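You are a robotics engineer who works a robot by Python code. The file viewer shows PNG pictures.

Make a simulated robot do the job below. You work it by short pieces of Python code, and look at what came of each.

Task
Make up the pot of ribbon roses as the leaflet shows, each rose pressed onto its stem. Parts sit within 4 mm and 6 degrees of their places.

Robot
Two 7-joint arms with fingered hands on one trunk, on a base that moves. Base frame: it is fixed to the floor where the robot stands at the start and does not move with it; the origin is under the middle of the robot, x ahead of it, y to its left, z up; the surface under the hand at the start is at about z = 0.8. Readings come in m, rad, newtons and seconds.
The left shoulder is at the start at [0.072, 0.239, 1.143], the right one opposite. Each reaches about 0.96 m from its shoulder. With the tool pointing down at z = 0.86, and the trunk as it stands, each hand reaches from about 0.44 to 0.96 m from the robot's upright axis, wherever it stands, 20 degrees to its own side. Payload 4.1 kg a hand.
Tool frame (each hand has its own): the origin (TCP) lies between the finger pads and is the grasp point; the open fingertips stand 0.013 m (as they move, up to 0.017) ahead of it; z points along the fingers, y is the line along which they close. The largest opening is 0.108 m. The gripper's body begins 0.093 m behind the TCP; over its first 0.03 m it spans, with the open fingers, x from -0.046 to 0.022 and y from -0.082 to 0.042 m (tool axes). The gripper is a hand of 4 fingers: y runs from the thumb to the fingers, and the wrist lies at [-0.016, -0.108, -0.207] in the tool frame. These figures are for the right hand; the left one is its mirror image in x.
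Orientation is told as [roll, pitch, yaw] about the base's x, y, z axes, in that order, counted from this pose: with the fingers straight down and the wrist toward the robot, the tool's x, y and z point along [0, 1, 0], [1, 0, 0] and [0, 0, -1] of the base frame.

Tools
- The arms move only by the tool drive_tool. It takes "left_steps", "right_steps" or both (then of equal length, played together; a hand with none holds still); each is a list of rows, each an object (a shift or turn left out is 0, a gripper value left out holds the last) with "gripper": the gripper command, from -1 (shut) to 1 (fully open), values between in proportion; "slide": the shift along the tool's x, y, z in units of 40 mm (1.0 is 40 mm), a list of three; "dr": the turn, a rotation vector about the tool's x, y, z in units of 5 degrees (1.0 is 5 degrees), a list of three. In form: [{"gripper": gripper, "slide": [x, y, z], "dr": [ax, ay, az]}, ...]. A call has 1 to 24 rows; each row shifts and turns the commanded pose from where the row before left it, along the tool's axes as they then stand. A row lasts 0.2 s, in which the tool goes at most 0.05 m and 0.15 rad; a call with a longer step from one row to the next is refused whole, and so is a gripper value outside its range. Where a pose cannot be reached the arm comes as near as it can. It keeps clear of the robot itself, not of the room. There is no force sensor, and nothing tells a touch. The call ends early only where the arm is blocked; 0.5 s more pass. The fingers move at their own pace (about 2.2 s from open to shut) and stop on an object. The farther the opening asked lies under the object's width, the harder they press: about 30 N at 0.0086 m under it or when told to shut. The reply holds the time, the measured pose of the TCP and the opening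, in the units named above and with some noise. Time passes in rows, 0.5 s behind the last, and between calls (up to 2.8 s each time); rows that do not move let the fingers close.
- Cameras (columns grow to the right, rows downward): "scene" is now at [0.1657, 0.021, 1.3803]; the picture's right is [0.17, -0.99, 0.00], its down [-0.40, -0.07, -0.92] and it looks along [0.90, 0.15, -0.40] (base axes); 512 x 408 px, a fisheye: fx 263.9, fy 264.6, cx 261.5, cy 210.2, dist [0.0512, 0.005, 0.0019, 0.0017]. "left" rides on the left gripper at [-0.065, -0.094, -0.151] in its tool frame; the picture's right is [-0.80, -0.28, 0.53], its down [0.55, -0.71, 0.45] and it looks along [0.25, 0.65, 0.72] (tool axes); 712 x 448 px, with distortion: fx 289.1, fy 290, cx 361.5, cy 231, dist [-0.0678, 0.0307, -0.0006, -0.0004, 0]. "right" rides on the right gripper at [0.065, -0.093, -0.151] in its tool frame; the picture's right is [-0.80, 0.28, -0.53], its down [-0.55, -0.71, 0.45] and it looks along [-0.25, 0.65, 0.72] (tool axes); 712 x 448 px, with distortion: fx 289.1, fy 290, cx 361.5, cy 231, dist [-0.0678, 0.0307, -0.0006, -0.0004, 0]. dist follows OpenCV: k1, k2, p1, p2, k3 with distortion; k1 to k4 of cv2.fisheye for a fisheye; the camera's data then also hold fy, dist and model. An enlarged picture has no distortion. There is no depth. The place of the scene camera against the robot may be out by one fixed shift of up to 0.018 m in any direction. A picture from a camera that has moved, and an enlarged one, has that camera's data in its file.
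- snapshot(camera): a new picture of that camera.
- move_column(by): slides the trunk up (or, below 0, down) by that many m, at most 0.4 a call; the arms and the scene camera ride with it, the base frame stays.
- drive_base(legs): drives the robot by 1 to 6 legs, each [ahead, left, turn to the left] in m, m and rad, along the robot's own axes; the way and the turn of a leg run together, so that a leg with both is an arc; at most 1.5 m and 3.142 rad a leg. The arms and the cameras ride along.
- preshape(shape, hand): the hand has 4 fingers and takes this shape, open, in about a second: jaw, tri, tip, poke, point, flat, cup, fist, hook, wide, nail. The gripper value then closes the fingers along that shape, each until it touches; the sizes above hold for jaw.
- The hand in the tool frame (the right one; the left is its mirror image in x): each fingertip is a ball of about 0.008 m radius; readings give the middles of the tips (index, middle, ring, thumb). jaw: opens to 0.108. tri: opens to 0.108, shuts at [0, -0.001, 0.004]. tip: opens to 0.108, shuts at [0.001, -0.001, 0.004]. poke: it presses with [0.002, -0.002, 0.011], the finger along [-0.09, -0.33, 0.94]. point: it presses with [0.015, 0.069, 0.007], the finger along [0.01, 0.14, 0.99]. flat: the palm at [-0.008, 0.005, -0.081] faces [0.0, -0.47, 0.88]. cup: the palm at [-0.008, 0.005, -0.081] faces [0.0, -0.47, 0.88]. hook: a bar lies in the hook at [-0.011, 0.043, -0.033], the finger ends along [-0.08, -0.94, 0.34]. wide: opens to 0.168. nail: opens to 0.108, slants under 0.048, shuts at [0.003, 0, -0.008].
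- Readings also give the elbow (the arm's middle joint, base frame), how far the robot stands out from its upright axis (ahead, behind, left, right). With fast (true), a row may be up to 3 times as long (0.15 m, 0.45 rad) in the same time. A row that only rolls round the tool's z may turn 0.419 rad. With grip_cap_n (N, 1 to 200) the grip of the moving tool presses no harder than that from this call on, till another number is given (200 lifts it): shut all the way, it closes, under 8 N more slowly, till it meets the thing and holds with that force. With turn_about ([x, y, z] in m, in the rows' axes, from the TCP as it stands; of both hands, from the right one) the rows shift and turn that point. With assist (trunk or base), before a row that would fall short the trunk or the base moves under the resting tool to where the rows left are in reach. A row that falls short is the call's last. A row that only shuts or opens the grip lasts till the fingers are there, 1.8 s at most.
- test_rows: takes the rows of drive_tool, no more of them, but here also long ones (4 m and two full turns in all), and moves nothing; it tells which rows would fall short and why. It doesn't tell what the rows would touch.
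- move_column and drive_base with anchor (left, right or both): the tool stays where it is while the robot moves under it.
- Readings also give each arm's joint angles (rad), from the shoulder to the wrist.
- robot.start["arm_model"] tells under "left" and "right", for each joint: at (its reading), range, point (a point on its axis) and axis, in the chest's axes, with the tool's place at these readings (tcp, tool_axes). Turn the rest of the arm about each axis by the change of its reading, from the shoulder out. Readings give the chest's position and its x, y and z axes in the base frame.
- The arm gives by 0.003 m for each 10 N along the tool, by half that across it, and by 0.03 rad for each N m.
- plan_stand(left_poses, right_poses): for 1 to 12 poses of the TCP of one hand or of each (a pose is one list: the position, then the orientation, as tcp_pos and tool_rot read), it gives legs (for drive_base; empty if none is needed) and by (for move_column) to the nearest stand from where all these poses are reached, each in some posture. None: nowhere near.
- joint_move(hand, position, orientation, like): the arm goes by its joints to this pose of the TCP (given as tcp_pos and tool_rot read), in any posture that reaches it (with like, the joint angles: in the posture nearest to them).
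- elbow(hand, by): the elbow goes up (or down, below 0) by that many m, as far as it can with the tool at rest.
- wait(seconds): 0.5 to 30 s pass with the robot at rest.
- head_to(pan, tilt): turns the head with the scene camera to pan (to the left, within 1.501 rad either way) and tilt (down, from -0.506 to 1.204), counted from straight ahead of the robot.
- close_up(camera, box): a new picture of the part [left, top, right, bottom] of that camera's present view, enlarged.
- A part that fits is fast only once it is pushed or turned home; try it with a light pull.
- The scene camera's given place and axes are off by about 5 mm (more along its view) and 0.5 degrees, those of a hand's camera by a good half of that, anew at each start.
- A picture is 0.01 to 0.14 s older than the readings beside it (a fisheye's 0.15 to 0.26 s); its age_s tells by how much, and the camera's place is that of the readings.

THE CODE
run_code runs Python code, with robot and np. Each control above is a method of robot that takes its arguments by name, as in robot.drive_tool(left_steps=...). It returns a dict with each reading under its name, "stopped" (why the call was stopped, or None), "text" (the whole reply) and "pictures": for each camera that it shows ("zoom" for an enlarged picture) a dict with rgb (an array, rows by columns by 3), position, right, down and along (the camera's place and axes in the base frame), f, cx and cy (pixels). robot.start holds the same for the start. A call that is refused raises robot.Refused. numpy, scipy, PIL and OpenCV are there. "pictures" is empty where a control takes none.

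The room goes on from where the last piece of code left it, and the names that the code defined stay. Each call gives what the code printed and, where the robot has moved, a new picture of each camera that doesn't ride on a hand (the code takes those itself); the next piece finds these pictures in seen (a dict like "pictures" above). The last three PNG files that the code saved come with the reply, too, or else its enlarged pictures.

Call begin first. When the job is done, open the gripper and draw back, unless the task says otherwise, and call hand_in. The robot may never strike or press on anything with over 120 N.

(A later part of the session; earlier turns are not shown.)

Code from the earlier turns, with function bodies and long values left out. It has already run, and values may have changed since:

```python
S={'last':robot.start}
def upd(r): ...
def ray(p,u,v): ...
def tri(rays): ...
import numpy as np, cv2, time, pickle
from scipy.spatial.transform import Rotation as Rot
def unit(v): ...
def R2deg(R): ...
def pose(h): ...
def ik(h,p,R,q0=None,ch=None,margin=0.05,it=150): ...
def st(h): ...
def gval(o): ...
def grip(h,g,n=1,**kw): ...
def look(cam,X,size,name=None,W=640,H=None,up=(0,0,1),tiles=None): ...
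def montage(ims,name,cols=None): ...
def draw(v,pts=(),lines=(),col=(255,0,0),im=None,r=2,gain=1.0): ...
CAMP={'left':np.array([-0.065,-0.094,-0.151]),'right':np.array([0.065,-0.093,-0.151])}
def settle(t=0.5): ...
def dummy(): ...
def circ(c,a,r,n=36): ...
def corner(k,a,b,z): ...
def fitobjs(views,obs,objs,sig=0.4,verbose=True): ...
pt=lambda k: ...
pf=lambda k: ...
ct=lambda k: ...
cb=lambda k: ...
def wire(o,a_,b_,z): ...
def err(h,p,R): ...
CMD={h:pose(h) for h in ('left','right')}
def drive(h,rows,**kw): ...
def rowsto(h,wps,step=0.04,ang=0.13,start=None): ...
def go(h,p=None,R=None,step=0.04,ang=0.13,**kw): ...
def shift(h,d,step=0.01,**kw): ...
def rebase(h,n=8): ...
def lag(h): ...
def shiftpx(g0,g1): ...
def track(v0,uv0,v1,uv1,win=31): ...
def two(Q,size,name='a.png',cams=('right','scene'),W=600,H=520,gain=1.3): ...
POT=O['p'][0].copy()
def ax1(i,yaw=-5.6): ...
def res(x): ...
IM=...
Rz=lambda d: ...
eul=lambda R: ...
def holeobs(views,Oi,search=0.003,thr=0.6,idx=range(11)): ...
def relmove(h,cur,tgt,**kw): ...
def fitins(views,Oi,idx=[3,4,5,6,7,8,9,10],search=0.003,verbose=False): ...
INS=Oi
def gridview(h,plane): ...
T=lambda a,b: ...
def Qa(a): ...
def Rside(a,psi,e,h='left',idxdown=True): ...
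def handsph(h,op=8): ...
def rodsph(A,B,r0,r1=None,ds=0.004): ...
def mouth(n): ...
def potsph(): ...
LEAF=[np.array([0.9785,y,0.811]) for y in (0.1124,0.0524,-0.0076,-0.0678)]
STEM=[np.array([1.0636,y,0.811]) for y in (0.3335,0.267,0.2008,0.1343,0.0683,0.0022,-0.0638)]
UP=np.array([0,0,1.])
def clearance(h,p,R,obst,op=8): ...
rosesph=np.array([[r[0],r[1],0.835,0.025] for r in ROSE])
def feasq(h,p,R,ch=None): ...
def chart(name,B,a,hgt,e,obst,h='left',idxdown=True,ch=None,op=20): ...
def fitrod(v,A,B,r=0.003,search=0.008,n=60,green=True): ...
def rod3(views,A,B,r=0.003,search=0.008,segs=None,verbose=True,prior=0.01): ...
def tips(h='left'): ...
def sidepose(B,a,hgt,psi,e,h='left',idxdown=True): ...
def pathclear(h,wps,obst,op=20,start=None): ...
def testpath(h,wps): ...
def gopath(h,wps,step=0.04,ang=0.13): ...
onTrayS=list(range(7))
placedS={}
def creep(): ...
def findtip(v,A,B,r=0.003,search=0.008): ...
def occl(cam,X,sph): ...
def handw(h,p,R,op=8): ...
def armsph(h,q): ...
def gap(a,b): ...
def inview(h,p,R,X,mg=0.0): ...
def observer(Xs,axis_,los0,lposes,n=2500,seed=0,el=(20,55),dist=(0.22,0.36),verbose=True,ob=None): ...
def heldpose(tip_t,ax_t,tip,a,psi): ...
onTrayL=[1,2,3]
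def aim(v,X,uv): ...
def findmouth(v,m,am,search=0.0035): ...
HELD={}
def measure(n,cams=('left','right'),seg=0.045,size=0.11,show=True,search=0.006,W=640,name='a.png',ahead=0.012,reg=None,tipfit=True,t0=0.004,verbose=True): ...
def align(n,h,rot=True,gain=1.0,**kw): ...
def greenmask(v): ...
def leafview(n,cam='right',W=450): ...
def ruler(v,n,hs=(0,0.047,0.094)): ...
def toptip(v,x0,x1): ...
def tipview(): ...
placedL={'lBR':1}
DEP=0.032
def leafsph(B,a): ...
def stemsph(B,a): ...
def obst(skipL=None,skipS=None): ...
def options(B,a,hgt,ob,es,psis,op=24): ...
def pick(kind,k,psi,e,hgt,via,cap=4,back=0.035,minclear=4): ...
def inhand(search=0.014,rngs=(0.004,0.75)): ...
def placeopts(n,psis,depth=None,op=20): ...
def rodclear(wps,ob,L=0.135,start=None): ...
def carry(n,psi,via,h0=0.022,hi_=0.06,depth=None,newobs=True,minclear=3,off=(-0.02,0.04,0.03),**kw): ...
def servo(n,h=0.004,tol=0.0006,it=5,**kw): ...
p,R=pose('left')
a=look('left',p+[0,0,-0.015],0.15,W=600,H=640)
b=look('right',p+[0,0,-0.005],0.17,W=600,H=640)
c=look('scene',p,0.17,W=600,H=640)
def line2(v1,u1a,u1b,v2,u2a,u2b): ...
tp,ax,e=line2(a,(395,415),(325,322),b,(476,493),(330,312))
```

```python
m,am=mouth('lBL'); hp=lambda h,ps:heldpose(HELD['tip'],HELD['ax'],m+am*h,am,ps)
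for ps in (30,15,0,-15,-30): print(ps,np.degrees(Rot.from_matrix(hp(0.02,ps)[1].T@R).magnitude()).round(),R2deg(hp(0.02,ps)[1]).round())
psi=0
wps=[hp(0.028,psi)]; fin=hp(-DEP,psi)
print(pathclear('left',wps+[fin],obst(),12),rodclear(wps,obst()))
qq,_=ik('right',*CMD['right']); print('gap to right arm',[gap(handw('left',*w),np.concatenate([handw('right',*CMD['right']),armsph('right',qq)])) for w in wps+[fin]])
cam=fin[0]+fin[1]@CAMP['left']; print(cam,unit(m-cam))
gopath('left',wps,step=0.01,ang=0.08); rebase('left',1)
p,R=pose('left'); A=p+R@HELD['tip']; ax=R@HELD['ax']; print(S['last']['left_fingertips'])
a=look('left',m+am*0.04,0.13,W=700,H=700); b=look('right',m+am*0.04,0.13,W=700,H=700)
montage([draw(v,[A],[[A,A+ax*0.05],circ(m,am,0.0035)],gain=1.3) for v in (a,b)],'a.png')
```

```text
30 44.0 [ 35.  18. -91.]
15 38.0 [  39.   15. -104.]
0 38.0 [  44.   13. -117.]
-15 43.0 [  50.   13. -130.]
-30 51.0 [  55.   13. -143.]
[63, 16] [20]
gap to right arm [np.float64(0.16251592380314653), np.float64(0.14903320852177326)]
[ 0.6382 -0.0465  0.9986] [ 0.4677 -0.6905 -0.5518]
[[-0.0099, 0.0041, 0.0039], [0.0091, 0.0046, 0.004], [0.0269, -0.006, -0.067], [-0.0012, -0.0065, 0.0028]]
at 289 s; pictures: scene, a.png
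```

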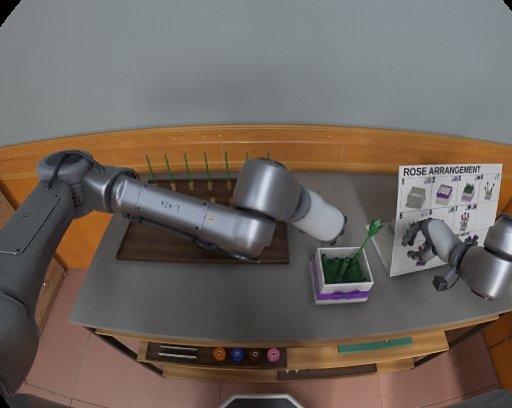

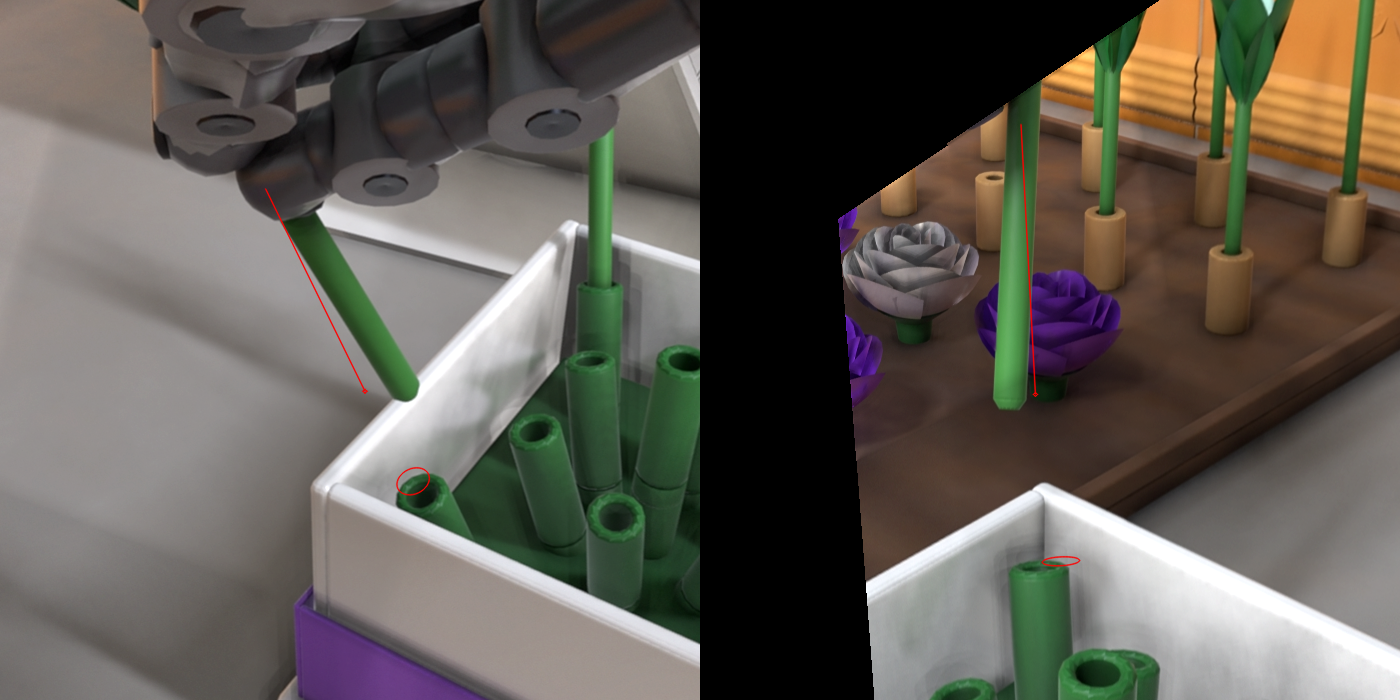

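```python
a2=look('left',POT,0.17,W=700,H=600); b2=look('right',POT,0.17,W=700,H=600); c2=look('scene',POT,0.17,W=700,H=600)
INS0=INS
INS=fitins([a2,b2,c2],INS,idx=range(11),search=0.005,verbose=False)
tp,ax,e=line2(a,(408,399),(300,222),b,(310,407),(324,100)); print(tp,ax,e)
HELD.update(tip=R.T@(tp-p),ax=R.T@ax); print(HELD['tip'],HELD['ax'])
measure('lBL',seg=0.04,ahead=0.025,search=0.005)
montage([draw(v,INS[0]+IM@INS[1].T,[wire((POT,np.eye(3)),0.104,0.121,-0.001)],gain=1.3) for v in (a2,c2)],'b.png')
```

```text
20 insert [ -3.4993   1.1539 -43.1531] [ 0.09 -0.13  0.  ]
[ 0.736  -0.1864  0.9097] [0.3528 0.2595 0.899 ] [0.0001587141136835729, 0.00015871411368388578]
[-0.0436  0.0409  0.0392] [ 0.6923 -0.5841 -0.4237]
   left mouth score 1.23 [-0.2 -0.1]
   right mouth score 0.82 [-0.6 -0.8]
   left score 1.38 off -0.6 -0.3
   right score 1.30 off -0.6 -0.6
   tip [(np.float64(-0.6), 0.99), (np.float64(-1.2), 0.9)]
tip above mouth 30.8 mm, sideways [-6.77 -1.32  1.94] |7.16| tilt [-0.4  8.2 -2.3]
at 289 s; pictures: a.png, b.png
```

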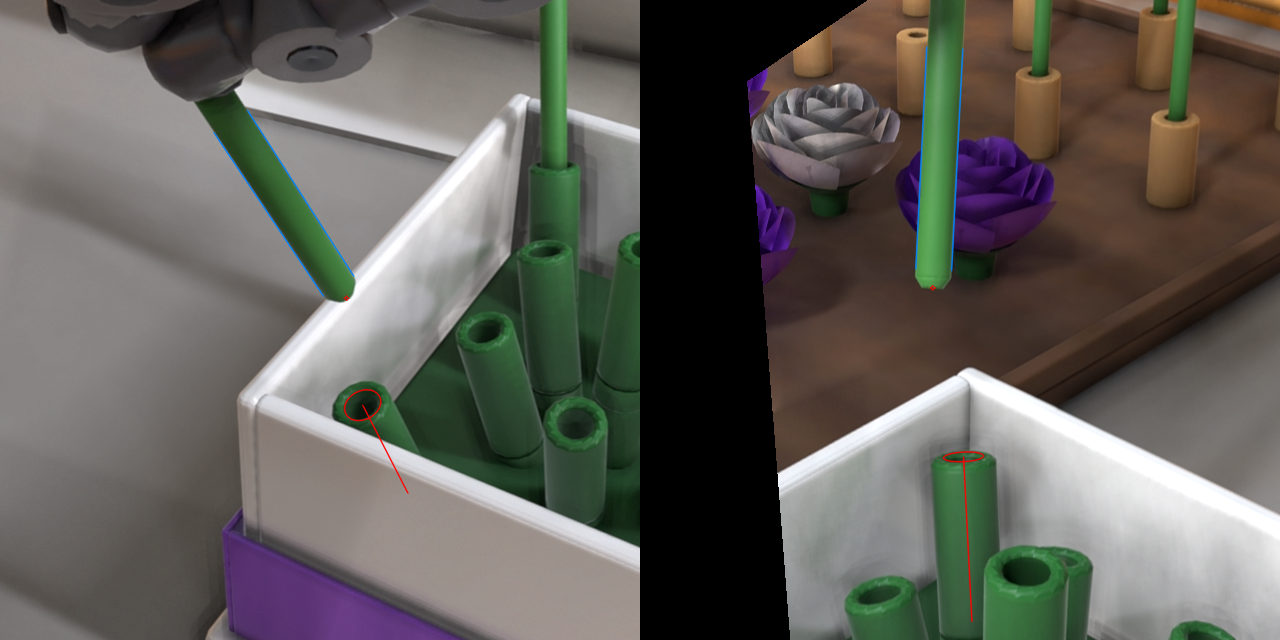

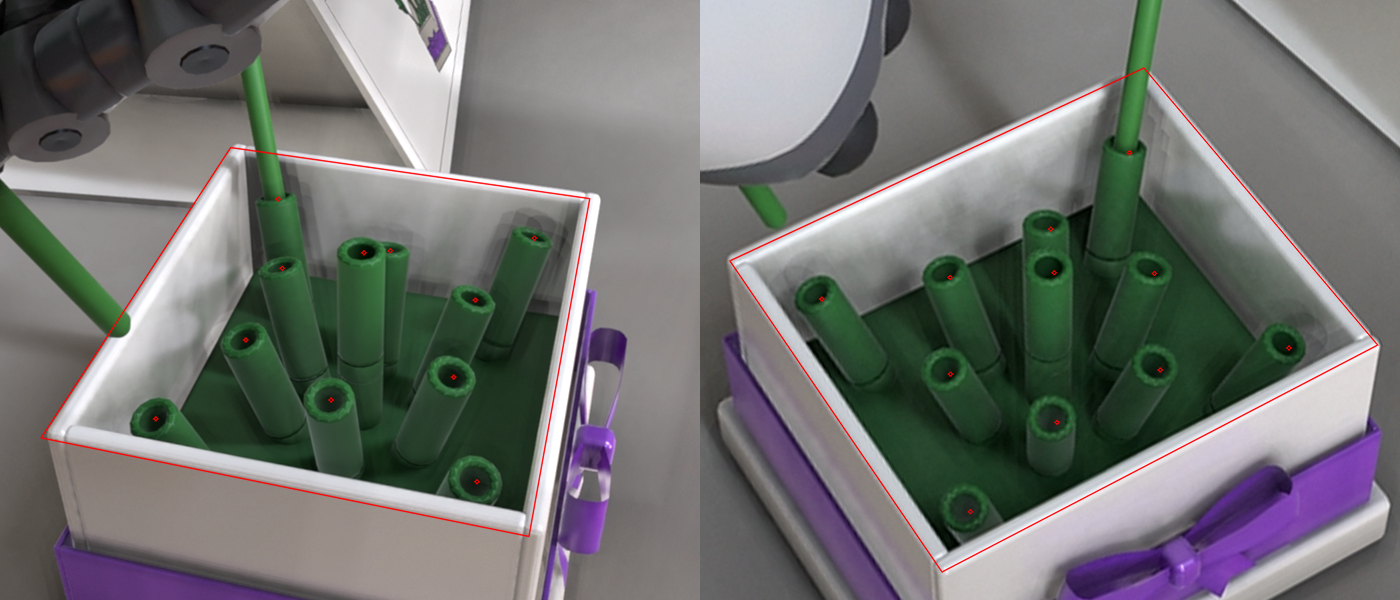

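```python
align('lBL',0.012); measure('lBL',seg=0.04,search=0.007,verbose=False)
print(servo('lBL',seg=0.04),S['last']['left_fingertips'],HELD['tip'],HELD['ax'])
```

```text
tip above mouth 11.1 mm, sideways [ 0.58  1.22 -0.48] |1.43| tilt [ 1.1 -0.3 -0.2]
tip above mouth 4.4 mm, sideways [-0.12 -0.4   0.14] |0.44| tilt [ 1.  -0.2 -0.2]
True [[-0.0095, 0.0032, 0.0043], [0.0091, 0.0046, 0.004], [0.0272, -0.0068, -0.0657], [-0.0012, -0.0065, 0.0028]] [-0.0458  0.04    0.0381] [ 0.7003 -0.5742 -0.4241]
at 291 s; pictures: scene, a.png
```

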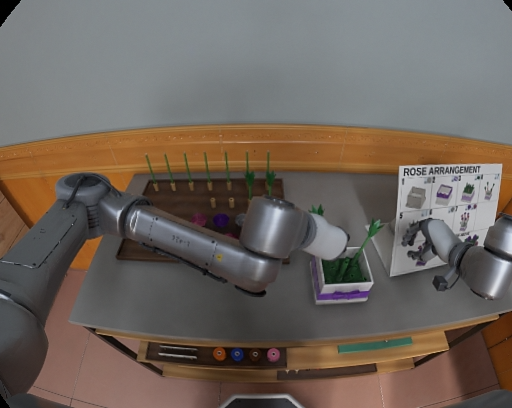

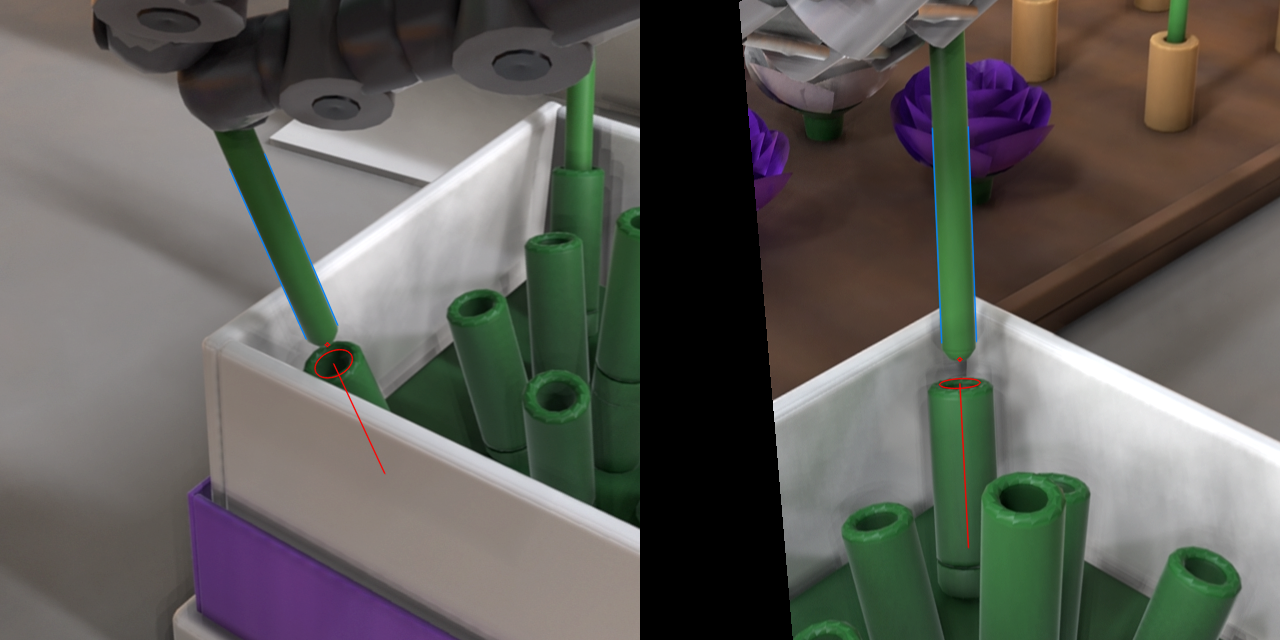

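```python
def enter(n,d=0.009,seg=0.045):
    m,am=mouth(n); shift('left',-am*(HELD['h']+d)-HELD['lat']*0.7,step=0.002); print('lag',lag('left'))
    measure(n,tipfit=False,t0=d+0.005,seg=seg,reg={'right':HELD['reg_right']},search=0.005)
enter('lBL')
```

```text
lag [-0.1 -1.7 -1.1]
   left mouth score 0.73 [-0.3  0.3]
   right mouth score 0.00 [-0.6 -0.7]
   left score 1.38 off 1.3 1.3
   right score 1.22 off -1.5 -1.6
tip above mouth -9.6 mm, sideways [ 0.03  0.45 -0.14] |0.47| tilt [ 1.2 -0.  -0.3]
at 292 s; pictures: scene, a.png
```

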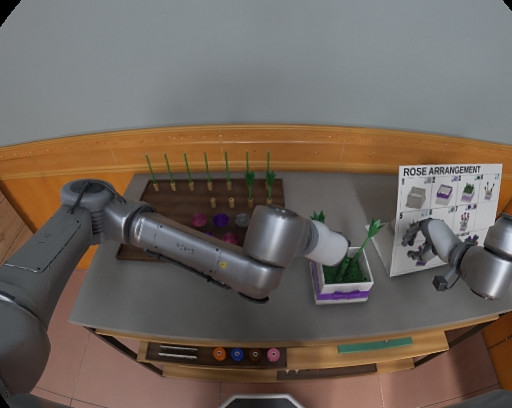

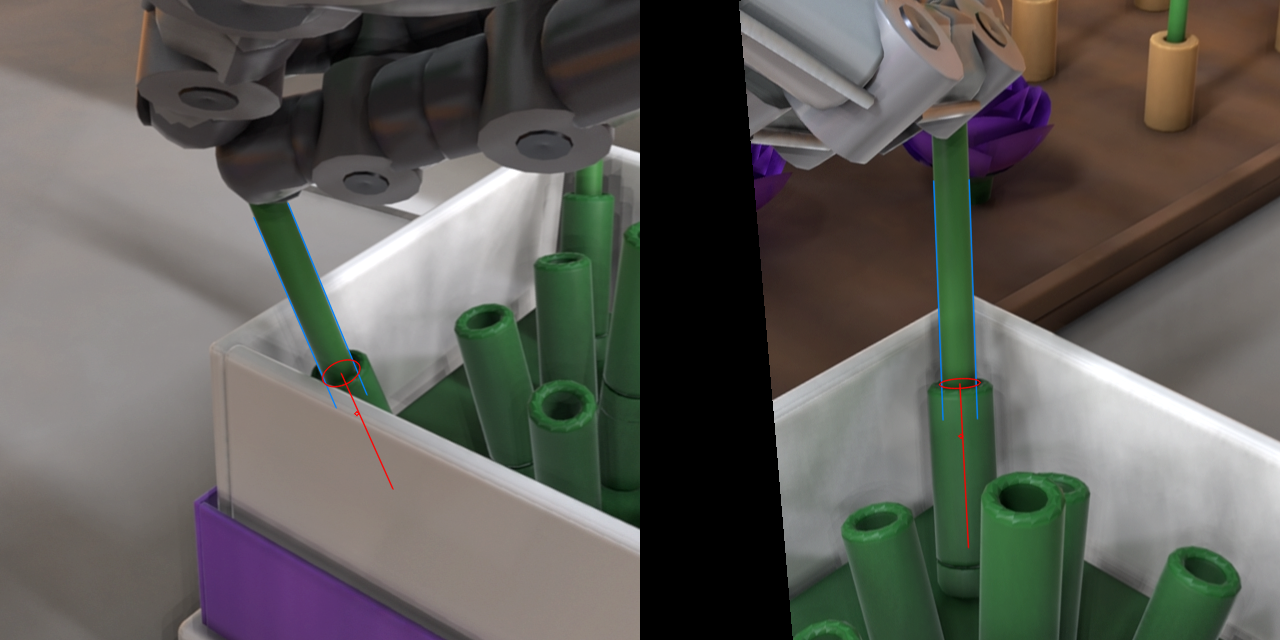

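```python
lib=r'''
def retreat(n,op=0.022,final=(-0.03,0.02,0.07),dry=False):
    m,am=mouth(n); p,R=CMD['left']; ob=obst()
    # own part, as measured against the hand
    A=p+R@HELD['tip']; a=R@HELD['ax']; own=leafsph(A,a) if HELD['kind']=='L' else stemsph(A,a)
    best=None; rg=np.random.default_rng(0)
    for i in range(150):
        d=unit(-R[:,2]+am*rg.uniform(-0.6,1.2)+rg.normal(size=3)*0.25)
        c1=[gap(handw('left',p+d*s,R,op*1000),own) for s in (0.006,0.012,0.02,0.03,0.045)]
        c2=[clearance('left',p+d*s,R,ob,op*1000) for s in (0.006,0.012,0.02,0.03,0.045)]
        sc=np.minimum(np.minimum(c1,c2),[0.006,0.008,0.01,0.014,0.02]).sum()+2*min(min(c1),min(c2))
        if best is None or sc>best[0]: best=(sc,d,c1,c2)
    sc,d,c1,c2=best; wps=[(p+d*0.045,R),(p+d*0.045+np.array(final),R)]
    c3=pathclear('left',wps,np.concatenate([ob,own]),op*1000)
    print('retreat',d.round(2),(np.array(c1)*1e3).round(),(np.array(c2)*1e3).round(),c3)
    if dry: return
    if not testpath('left',wps): raise RuntimeError('reach')
    grip('left',gval(op)); gopath('left',wps[:1],step=0.01)
    (placedL if HELD['kind']=='L' else placedS)[n]=1
    if c3[1]<4: raise RuntimeError('second leg too close')
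    gopath('left',wps[1:],step=0.025)
def seat(n,over=0.0015,depth=None):
    m,am=mouth(n); shift('left',-am*((DEP if depth is None else depth)+over+HELD['h'])-HELD['lat']*0.5,step=0.004); print('lag',lag('left'),S['last']['left_fingertips'])
def checkview(n,name='a.png'):
    m,am=mouth(n); hs=(0,0.053,0.099) if n[0]=='l' else (0,0.1175)
    ims=[draw(v,[],[circ(m+am*h,am,0.02 if h==0.099 else 0.006) for h in hs],gain=1.3) for v in [look(cm,m+am*0.055,0.16,W=450,H=560,up=am) for cm in ('left','right','scene')]]
    montage(ims,name)
'''
open('lib11.py','w').write(lib); exec(lib)
seat('lBL'); retreat('lBL'); checkview('lBL')
```

```text
lag [ 1.5 -0.8 -1. ] [[-0.0095, 0.0032, 0.0043], [0.0091, 0.0046, 0.004], [0.0272, -0.0068, -0.0657], [-0.0012, -0.0065, 0.0028]]
retreat [-0.85  0.47  0.22] [ 9. 13. 18. 26. 39.] [15. 15. 16. 18. 22.] [11, 31]
at 298 s; pictures: scene, a.png
```

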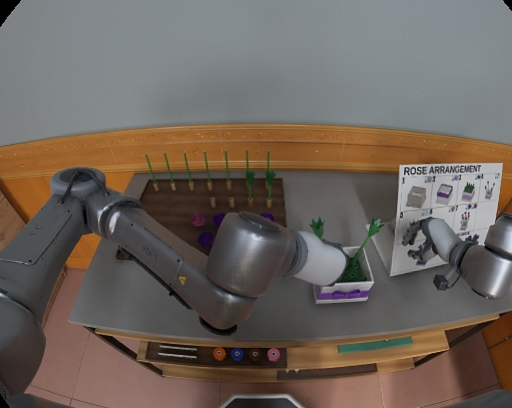

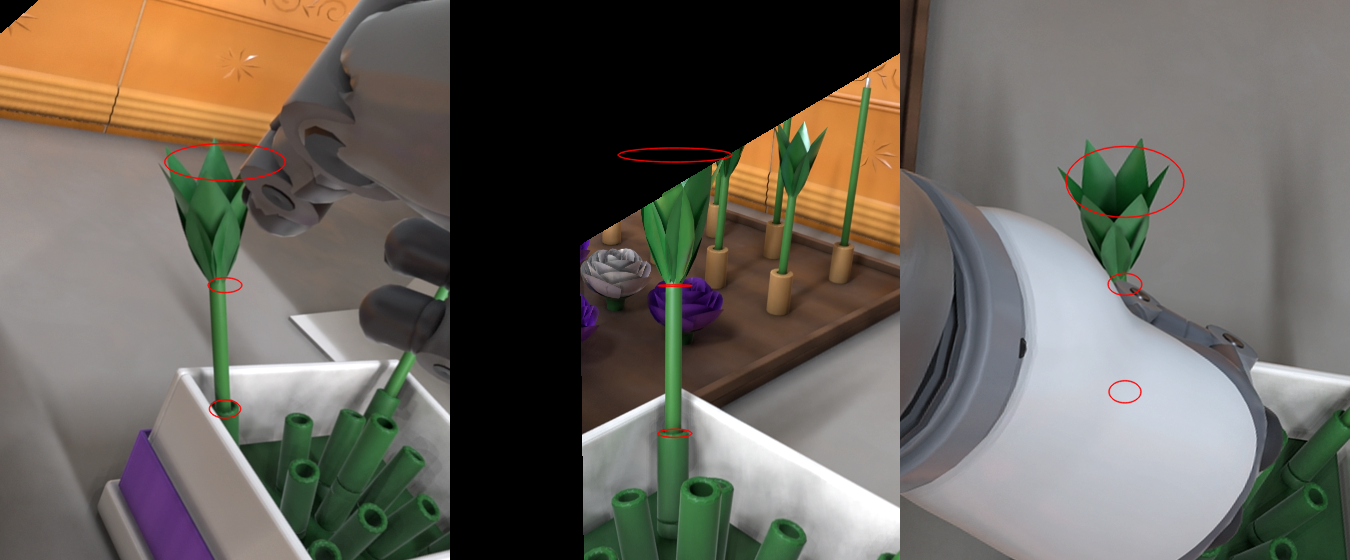

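```python
ZOFF=-0.0005
def sidepose(B,a,hgt,psi,e,h='left',idxdown=True):
    R=Rside(a,psi,e,h,idxdown); return B+a*hgt-R[:,2]*ZOFF,R
LEAF[2][:2]=[0.9795,-0.0077]; LEAF[3][:2]=[0.9795,-0.0675]
options(LEAF[2],UP,0.066,obst(2),(20,24,28),range(15,-61,-15))
m,am=mouth('lFR'); options(m-am*DEP,am,0.066,obst(),(28,),range(15,-121,-15),op=20)
m,am=mouth('lFL'); options(m-am*DEP,am,0.066,obst(),(28,),range(45,-121,-15),op=20)
st('left')
```

```text
e=20  -12 -16  -8 -15  10  20
e=24   -2  -6   0  -5  16  20
e=28    0   4  10   5  20  20
       15   0 -15 -30 -45 -60
e=28    7   6   5   4   4   6   7   0  -1  10
       15   0 -15 -30 -45 -60 -75 -90-105-120
e=28   13  13  15  14  10  11  11  10  10   9   7   6
       45  30  15   0 -15 -30 -45 -60 -75 -90-105-120
left p [ 0.6653 -0.1431  0.9968] rpy [  51.85   16.84 -112.59] open 0.0217 q [1.234, 0.534, -1.499, 2.48, 0.349, -1.285, -0.098] t 297.6
at 298 s; pictures: none, as the robot has not moved
```

```python
pick('L',2,-48,22,0.067,[([0.70,-0.06,1.05],CMD['left'][1]),([0.86,0.09,1.0],None)],cap=5)
```

```text
clear [65, 106, 52, 24, 21] [65, 106, 23]
lag [ 1.9 -0.4  1.4]
stalk seen off by -1.3999999999999813 score 1.22
0.0 [[-0.0093, 0.0088, 0.0042], [0.0096, 0.0031, 0.0033], [0.0271, -0.006, -0.0683], [-0.0011, -0.0082, 0.0028]]
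0.0 [[-0.0089, 0.0055, 0.0043], [0.0081, 0.0022, 0.004], [0.0271, -0.006, -0.0683], [-0.001, -0.0062, 0.0019]]
in hand: score 0.40 0.74 tip [-0.061   0.0104  0.0168] axis [ 0.9347 -0.043  -0.3529] turned 2.5
at 310 s; pictures: scene, a.png
```

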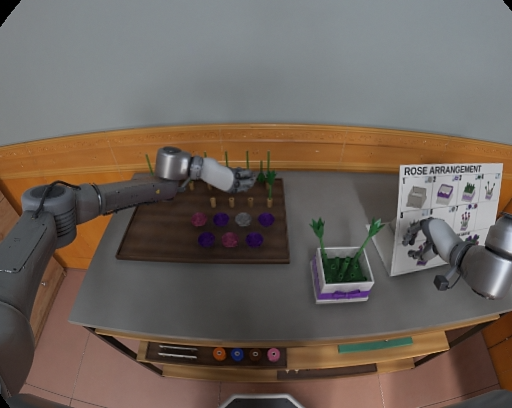

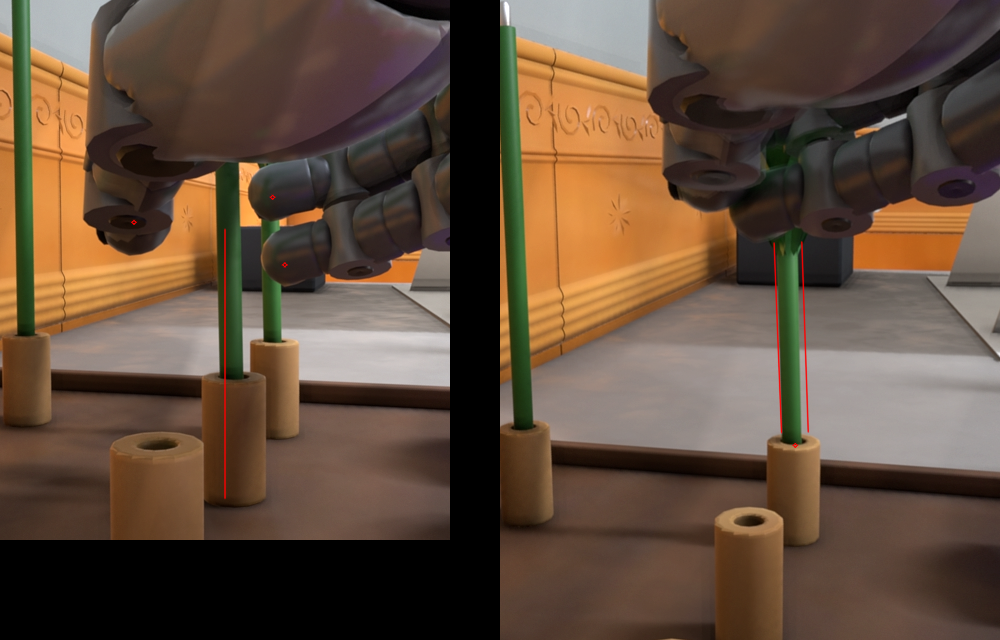

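```python
p,R=pose('left'); print(S['last']['left_fingertips']); st('left')
a=look('left',p+[0,0,0.0],0.17,W=700,H=700); c=look('scene',p,0.17,W=700,H=700)
montage([draw(v,tips(),gain=1.5) for v in (a,c)],'a.png')
```

```text
[[-0.0089, 0.0055, 0.0043], [0.0081, 0.0022, 0.004], [0.0271, -0.006, -0.0683], [-0.001, -0.0062, 0.0019]]
left p [ 0.9794 -0.0088  0.9193] rpy [  68.07    0.29 -137.8 ] open 0.0 q [1.127, 0.691, -1.51, 1.047, -0.054, 0.869, -0.141] t 308.9
at 310 s; pictures: a.png
```

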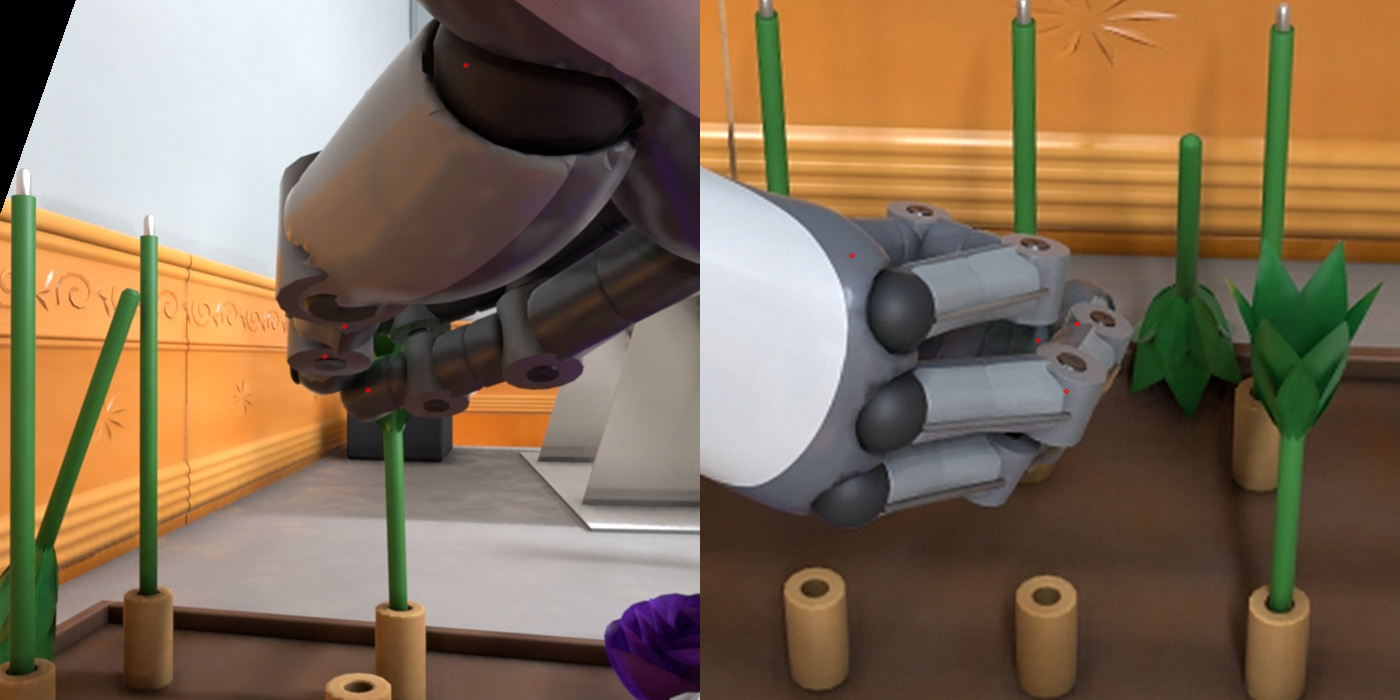

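```python
settle(2)
shift('left',[-0.06,0.04,0.04],step=0.02); settle()
X=np.array([1.08,-0.04,0.86])
a=look('left',X,0.22,W=700,H=640); c=look('scene',X,0.25,W=700,H=640)
montage([draw(v,gain=1.4) for v in (a,c)],'a.png')
```

```text
at 314 s; pictures: scene, a.png
```

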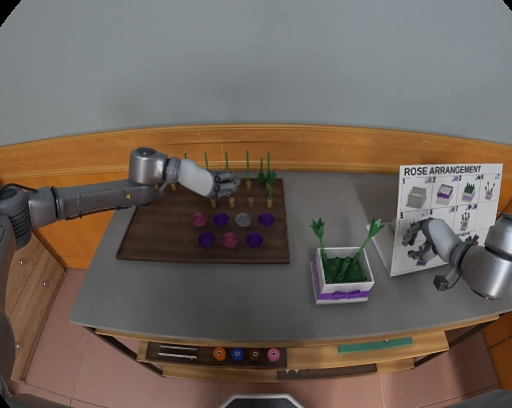

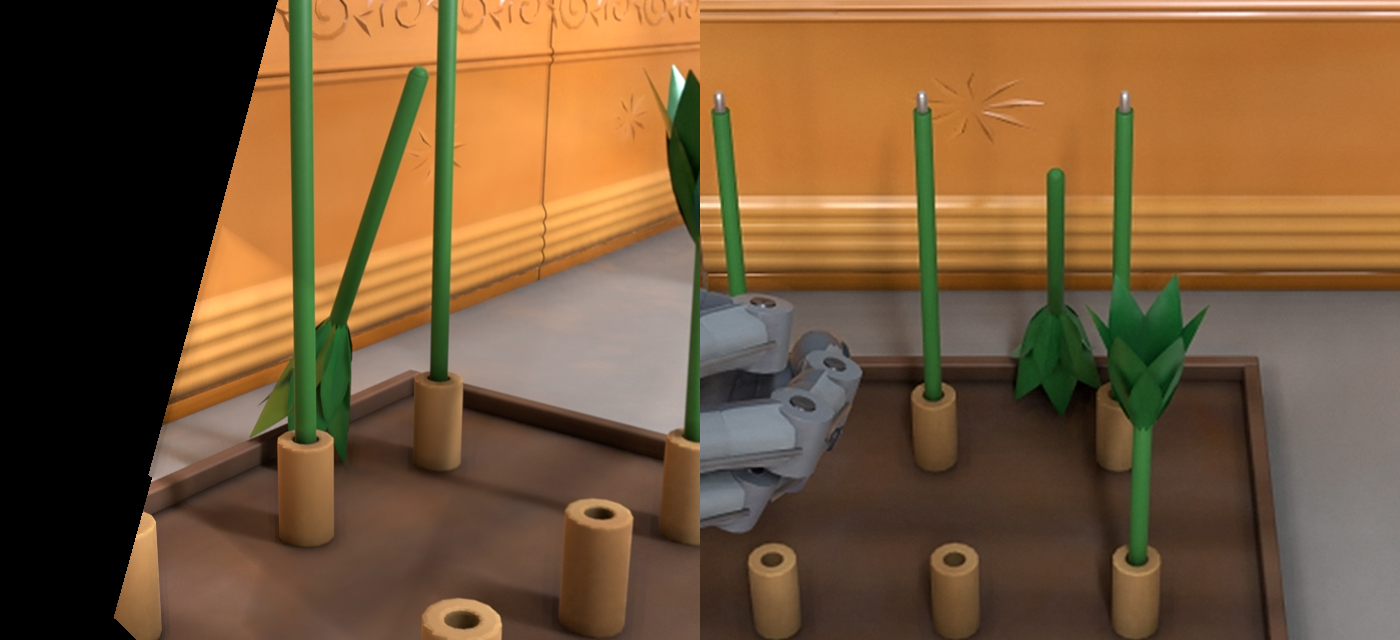

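```python
DROP=line2(a,(419,67),(341,322),c,(356,169),(355,305)); print(DROP)
go('left',[0.86,0.09,1.02])
r=upd(robot.preshape(shape='tip',hand='left')); print(r['left_fingertips'])
for o in (0.024,0.012,0.005,0.002):
    r=grip('left',gval(o),n=3); F=[r['left_fingertips']]+[settle()['left_fingertips'] for i in range(2)]
    print(o,r['left_opening'],np.mean(F,0).round(4).tolist())
p,R=pose('left'); a=look('left',p,0.08,W=500,H=500); c=look('scene',p,0.1,W=500,H=500)
montage([draw(v,tips(),gain=1.5) for v in (a,c)],'a.png')
```

```text
(array([ 1.0574, -0.0423,  0.9389]), array([-0.3351, -0.0002,  0.9422]), [0.0009681798729568385, 0.0009681798729569773])
[[-0.0011, 0.0591, 0.0044], [0.0095, -0.0043, -0.049], [0.0275, -0.0086, -0.0605], [0.0069, -0.0578, 0.0026]]
0.024 0.0268 [[-0.0002, 0.0193, 0.004], [0.0087, -0.0043, -0.0497], [0.0277, -0.0081, -0.0598], [0.0011, -0.0215, 0.0032]]
0.012 0.0098 [[-0.0015, 0.0137, 0.0053], [0.0088, -0.0039, -0.0514], [0.0271, -0.0087, -0.0601], [0.0001, -0.0149, 0.003]]
0.005 0.0056 [[-0.001, 0.01, 0.0035], [0.0088, -0.0039, -0.0514], [0.0267, -0.0083, -0.0589], [-0.0015, -0.0109, 0.0035]]
0.002 0.0 [[-0.0022, 0.0042, 0.0039], [0.0089, -0.0028, -0.0606], [0.0268, -0.0059, -0.068], [-0.0011, -0.0081, 0.0032]]
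at 326 s; pictures: scene, a.png
```

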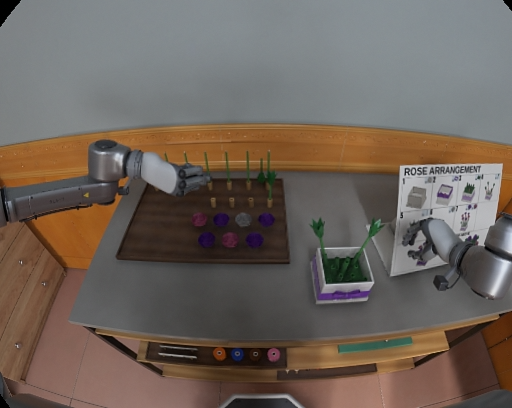

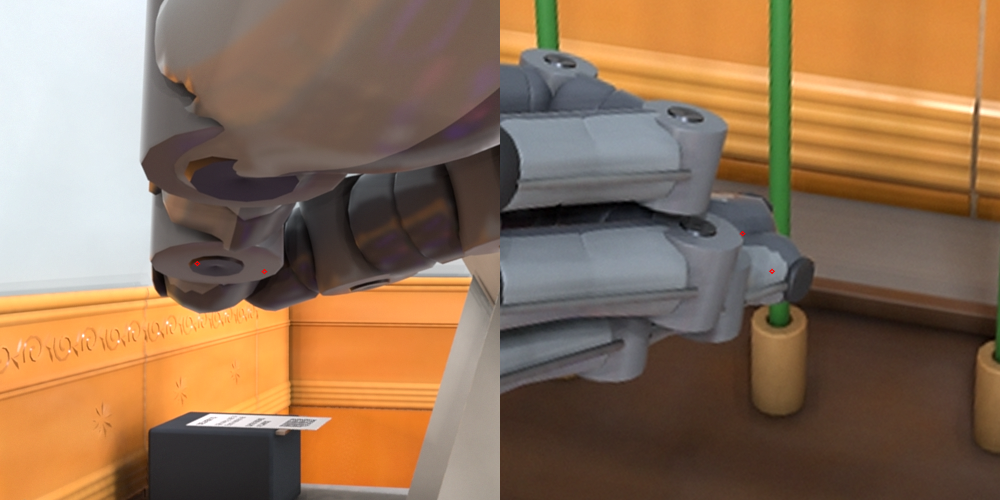

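```python
lib=r'''
PINCH=np.array([-0.001,-0.001,0.0035])
SHAPE={'left':'tip','right':'tri'}
_HS={}
def handsph(h,op=8):
    key=(h,SHAPE[h],round(op))
    if key in _HS: return _HS[key]
    d=(op-8)/2
    ch=[[(-9,12+d,4,8),(-10,21+d*.9,-10,9),(-11,31+d*.6,-36,10),(-12,33,-88,11)],[(9,12+d,4,8),(9,24+d*.9,-10,9),(9,40+d*.6,-33,10),(8,36,-85,11)],
        [(28,28,-80,10),(28,26,-40,10),(28,-3,-43,9),(28,-7,-61,8)],[(0,-12-d,3,8.5),(1,-24-d*.9,-17,10),(0,-37-d*.6,-52,13),(-6,-32,-100,17)],
        [(-5,22,-95,18),(0,-55,-135,26),(16,-85,-170,42),(16,-108,-207,45)],[(32,22,-95,18),(30,-55,-135,26)],[(-70,-100,-160,27),(-20,-95,-175,12)]]
    if SHAPE[h]=='tip':
        ch[0]=[(-1,11+d,4,8),(-3,21+d*.9,-10,9),(-6,31+d*.6,-36,10),(-12,33,-88,11)]; ch[1]=[(8,36,-85,11),(9,31,-34,10),(9,1,-34,9),(9,-3,-53,8)]
    out=[]
    for c in ch:
        c=np.array(c,float)
        for a,b in zip(c[:-1],c[1:]):
            n=int(np.linalg.norm(a[:3]-b[:3])/(0.5*a[3]))+2
            for t in np.linspace(0,1,n): out.append(a+(b-a)*t)
    out=np.array(out)/1000
    if h=='right': out[:,0]*=-1
    _HS[key]=out; return out
def sidepose(B,a,hgt,psi,e,h='left',idxdown=True):
    R=Rside(a,psi,e,h,idxdown); return B+a*hgt-R@PINCH,R
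EXTRA=[]
def obst(skipL=None,skipS=None,extra=True):
    o=[rosesph,potsph()]+[leafsph(LEAF[j],UP) for j in onTrayL if j!=skipL]+[stemsph(STEM[j],UP) for j in onTrayS if j!=skipS]
    o+=[leafsph(mouth(n)[0]-mouth(n)[1]*DEP,mouth(n)[1]) for n in placedL]+[stemsph(mouth(n)[0]-mouth(n)[1]*DEP,mouth(n)[1]) for n in placedS]
    o+=[rodsph(b,b+[0,0,0.026],0.008) for b in LEAF+STEM]+(EXTRA if extra else [])
    return np.concatenate(o)
def approach(kind,k,psi,e,hgt,via,back=0.035,minclear=4,idxdown=True):
    B=(LEAF if kind=='L' else STEM)[k]; ob=obst(**{'skip'+kind:k})
    pg,Rg=sidepose(B,UP,hgt,psi,e,idxdown=idxdown); z=Rg[:,2]
    wps=[(v,Rg if R is None else R) for v,R in via]+[(pg-z*0.06+[0,0,0.025],Rg),(pg-z*back,Rg)]
    c=pathclear('left',wps+[(pg,Rg)],ob,24); c2=pathclear('left',wps[:-1],obst(),24); print('clear',c,c2)
    if min(c+c2)<minclear: raise RuntimeError('too close')
    if not testpath('left',wps+[(pg,Rg)]): raise RuntimeError('reach')
    grip('left',gval(0.022)); gopath('left',wps); rebase('left',1); go('left',*wps[-1]); rebase('left',2)
    go('left',pg-z*0.012,Rg,step=0.012); rebase('left',3); go('left',pg,Rg,step=0.006)
    X=B+UP*hgt
    for i in range(3):
        p,R=pose('left'); a0=look('left',X-UP*0.01,0.11,W=450,H=540); a_,b_,q,s=fitrod(a0,X-UP*0.036,X-UP*0.014,search=0.005)
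        c=p+R@PINCH; Xs=X+s*(((a_+b_)/2-X)@s)*(q>0.6); d=Xs-c; d[2]=0
        print('stalk - pinch (tool mm)',(R.T@d*1000).round(1),'seen part %.1f'%(d@s*1000),'score %.2f'%q)
        if np.linalg.norm(d)<0.0011 or i==2: break
        shift('left',d*0.8)
    HELD.update(tip=R.T@(Xs-UP*hgt-p),ax=R.T@UP,kind=kind,k=k,B=B,hgt=hgt)
    return draw(a0,tips()[[0,3]],[[B,X]],gain=1.3)
def gripview():
    p,R=pose('left'); print(S['last']['left_opening'],[S['last']['left_fingertips'][i] for i in (0,3)]); A=p+R@HELD['tip']; ax=R@HELD['ax']; L=np.linalg.norm(HELD['tip'])
    v=look('left',A+ax*L*0.7,max(0.11,L*1.2),W=450,H=540,up=ax); return draw(v,tips()[[0,3]],[[A,A+ax*L]],gain=1.3)
'''
open('lib12.py','w').write(lib); exec(lib)
EXTRA=[leafsph(DROP[0],-DROP[1])]
print(onTrayL)
options(LEAF[3],UP,0.071,obst(3),(22,26,30),range(15,-61,-15))
```

```text
[3]
e=22    0  -6   2   0   5  13
e=26   10   5  12  10  14  24
e=30   20  16  23  20  25  33
       15   0 -15 -30 -45 -60
at 326 s; pictures: none, as the robot has not moved
```

```python
im0=approach('L',3,-45,28,0.071,[([0.88,0.03,1.0],None)])
grip('left',-1,n=4,grip_cap_n=5); im1=gripview()
shift('left',[0,0,0.014],step=0.004); im2=gripview()
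montage([im0,im1,im2],'a.png')
```

```text
clear [131, 63, 26, 20] [122, 26]
stalk - pinch (tool mm) [0.  1.6 0. ] seen part -1.4 score 1.36
stalk - pinch (tool mm) [-0.2 -0.6 -0.4] seen part 0.3 score 1.38
0.0002 [[-0.0005, 0.0074, 0.0054], [-0.0012, -0.0113, 0.0042]]
0.0002 [[-0.0005, 0.0074, 0.0054], [-0.0012, -0.0113, 0.0042]]
at 336 s; pictures: scene, a.png
```

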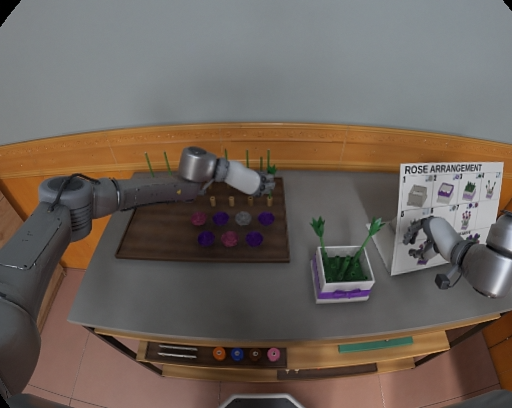

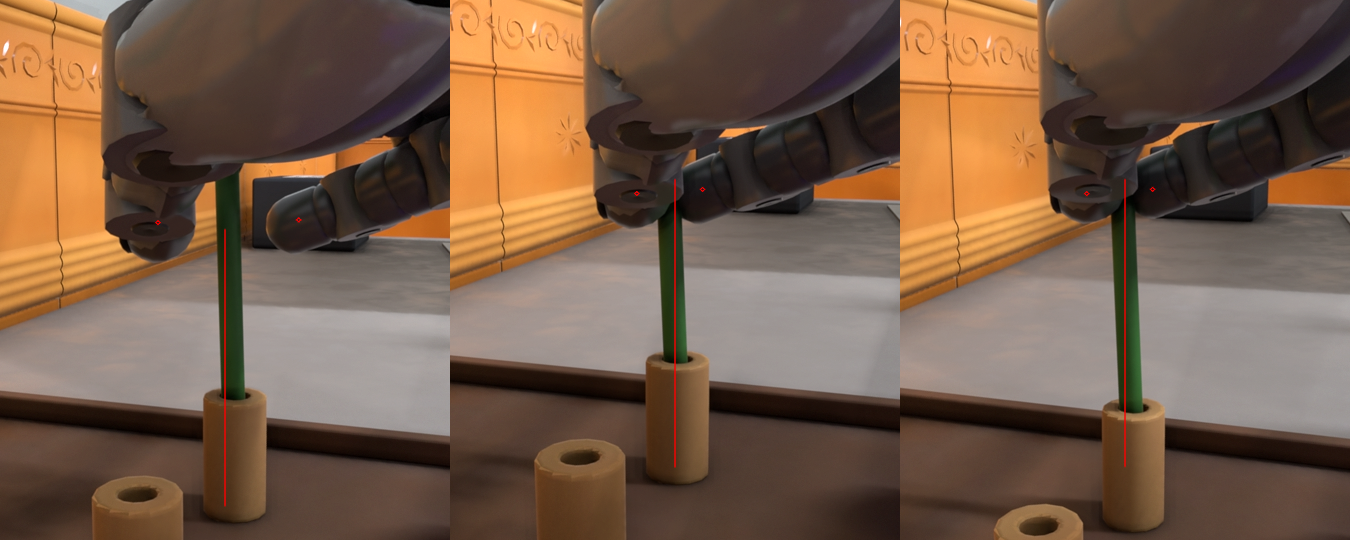

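```python
shift('left',[0,0,0.010],step=0.004); im1=gripview()
shift('left',[0,0,0.018],step=0.004); onTrayL=[]; im2=inhand(search=0.008); print(S['last']['left_fingertips'])
montage([im1,im2],'a.png')
placeopts('lFR',range(15,-121,-15))
```

```text
0.0002 [[-0.0005, 0.0074, 0.0054], [-0.0012, -0.0113, 0.0042]]
in hand: score 1.37 0.99 tip [-0.0657 -0.0054  0.0395] axis [ 0.8741  0.036  -0.4845] turned 2.3
[[-0.0005, 0.0074, 0.0054], [0.0088, -0.0033, -0.0611], [0.0274, -0.006, -0.0686], [-0.0017, -0.0102, 0.0026]]
lFR   25  25  23  23  23  23  25  11   7  26
      15   0 -15 -30 -45 -60 -75 -90-105-120
at 338 s; pictures: scene, a.png
```

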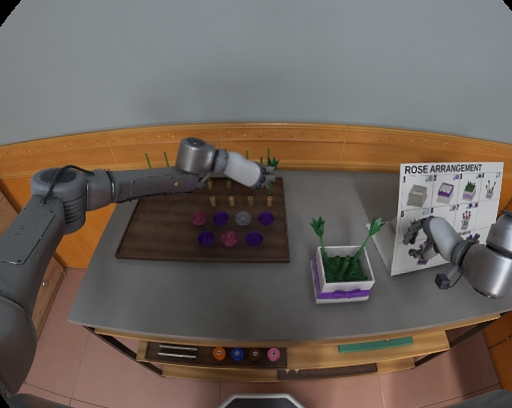

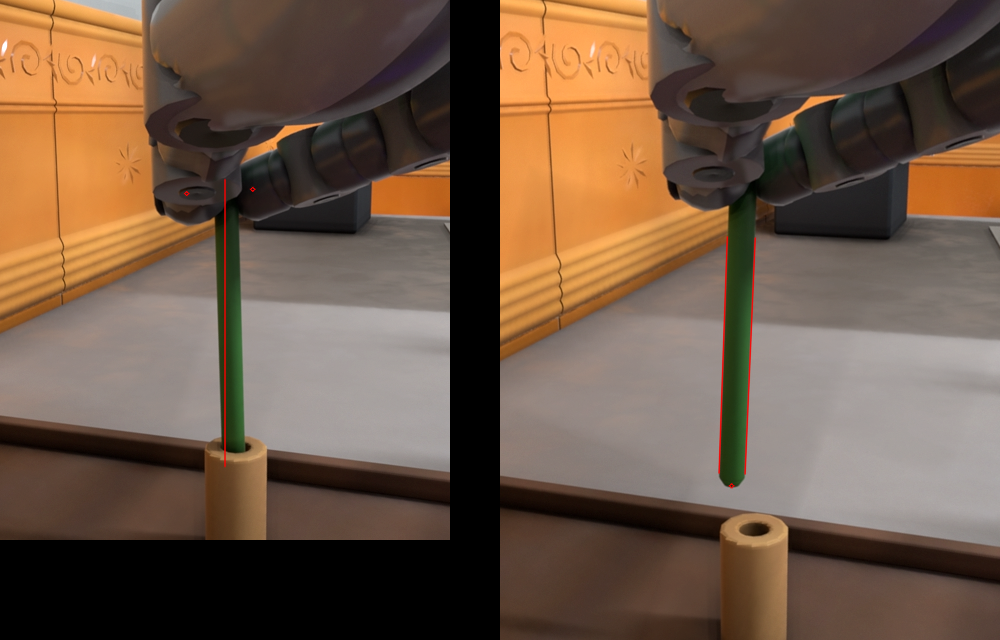

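```python
carry('lFR',-24,[([0.92,-0.04,1.0],None),([0.80,-0.10,1.09],None)],off=(-0.01,0.03,0.05))
print(S['last']['left_fingertips'])
measure('lFR',search=0.010,ahead=0.02);
```

```text
clear hand [63, 116, 87, 94, 77, 23] part [10, 71, 19, 48, 14]
observer [ 0.6735 -0.431   0.8738] [ 11. -14.  13.] az 49 el 34 D 0.23 sin 0.99 occl 0.004
[[-0.002, 0.0029, 0.0049], [0.0092, -0.0029, -0.0581], [0.0269, -0.0073, -0.066], [-0.0003, -0.0123, 0.0033]]
   left mouth score 1.13 [-0.1 -0.8]
   right mouth score 0.98 [-0.5  0.6]
   left score 1.37 off 7.0 4.9
   right score 0.70 off 2.6 -0.7
   tip [(np.float64(1.9), 0.97), (np.float64(0.2), 0.84)]
tip above mouth 24.4 mm, sideways [1.28 6.73 2.27] |7.22| tilt [5.6 0.7 1.5]
at 345 s; pictures: scene, a.png
```

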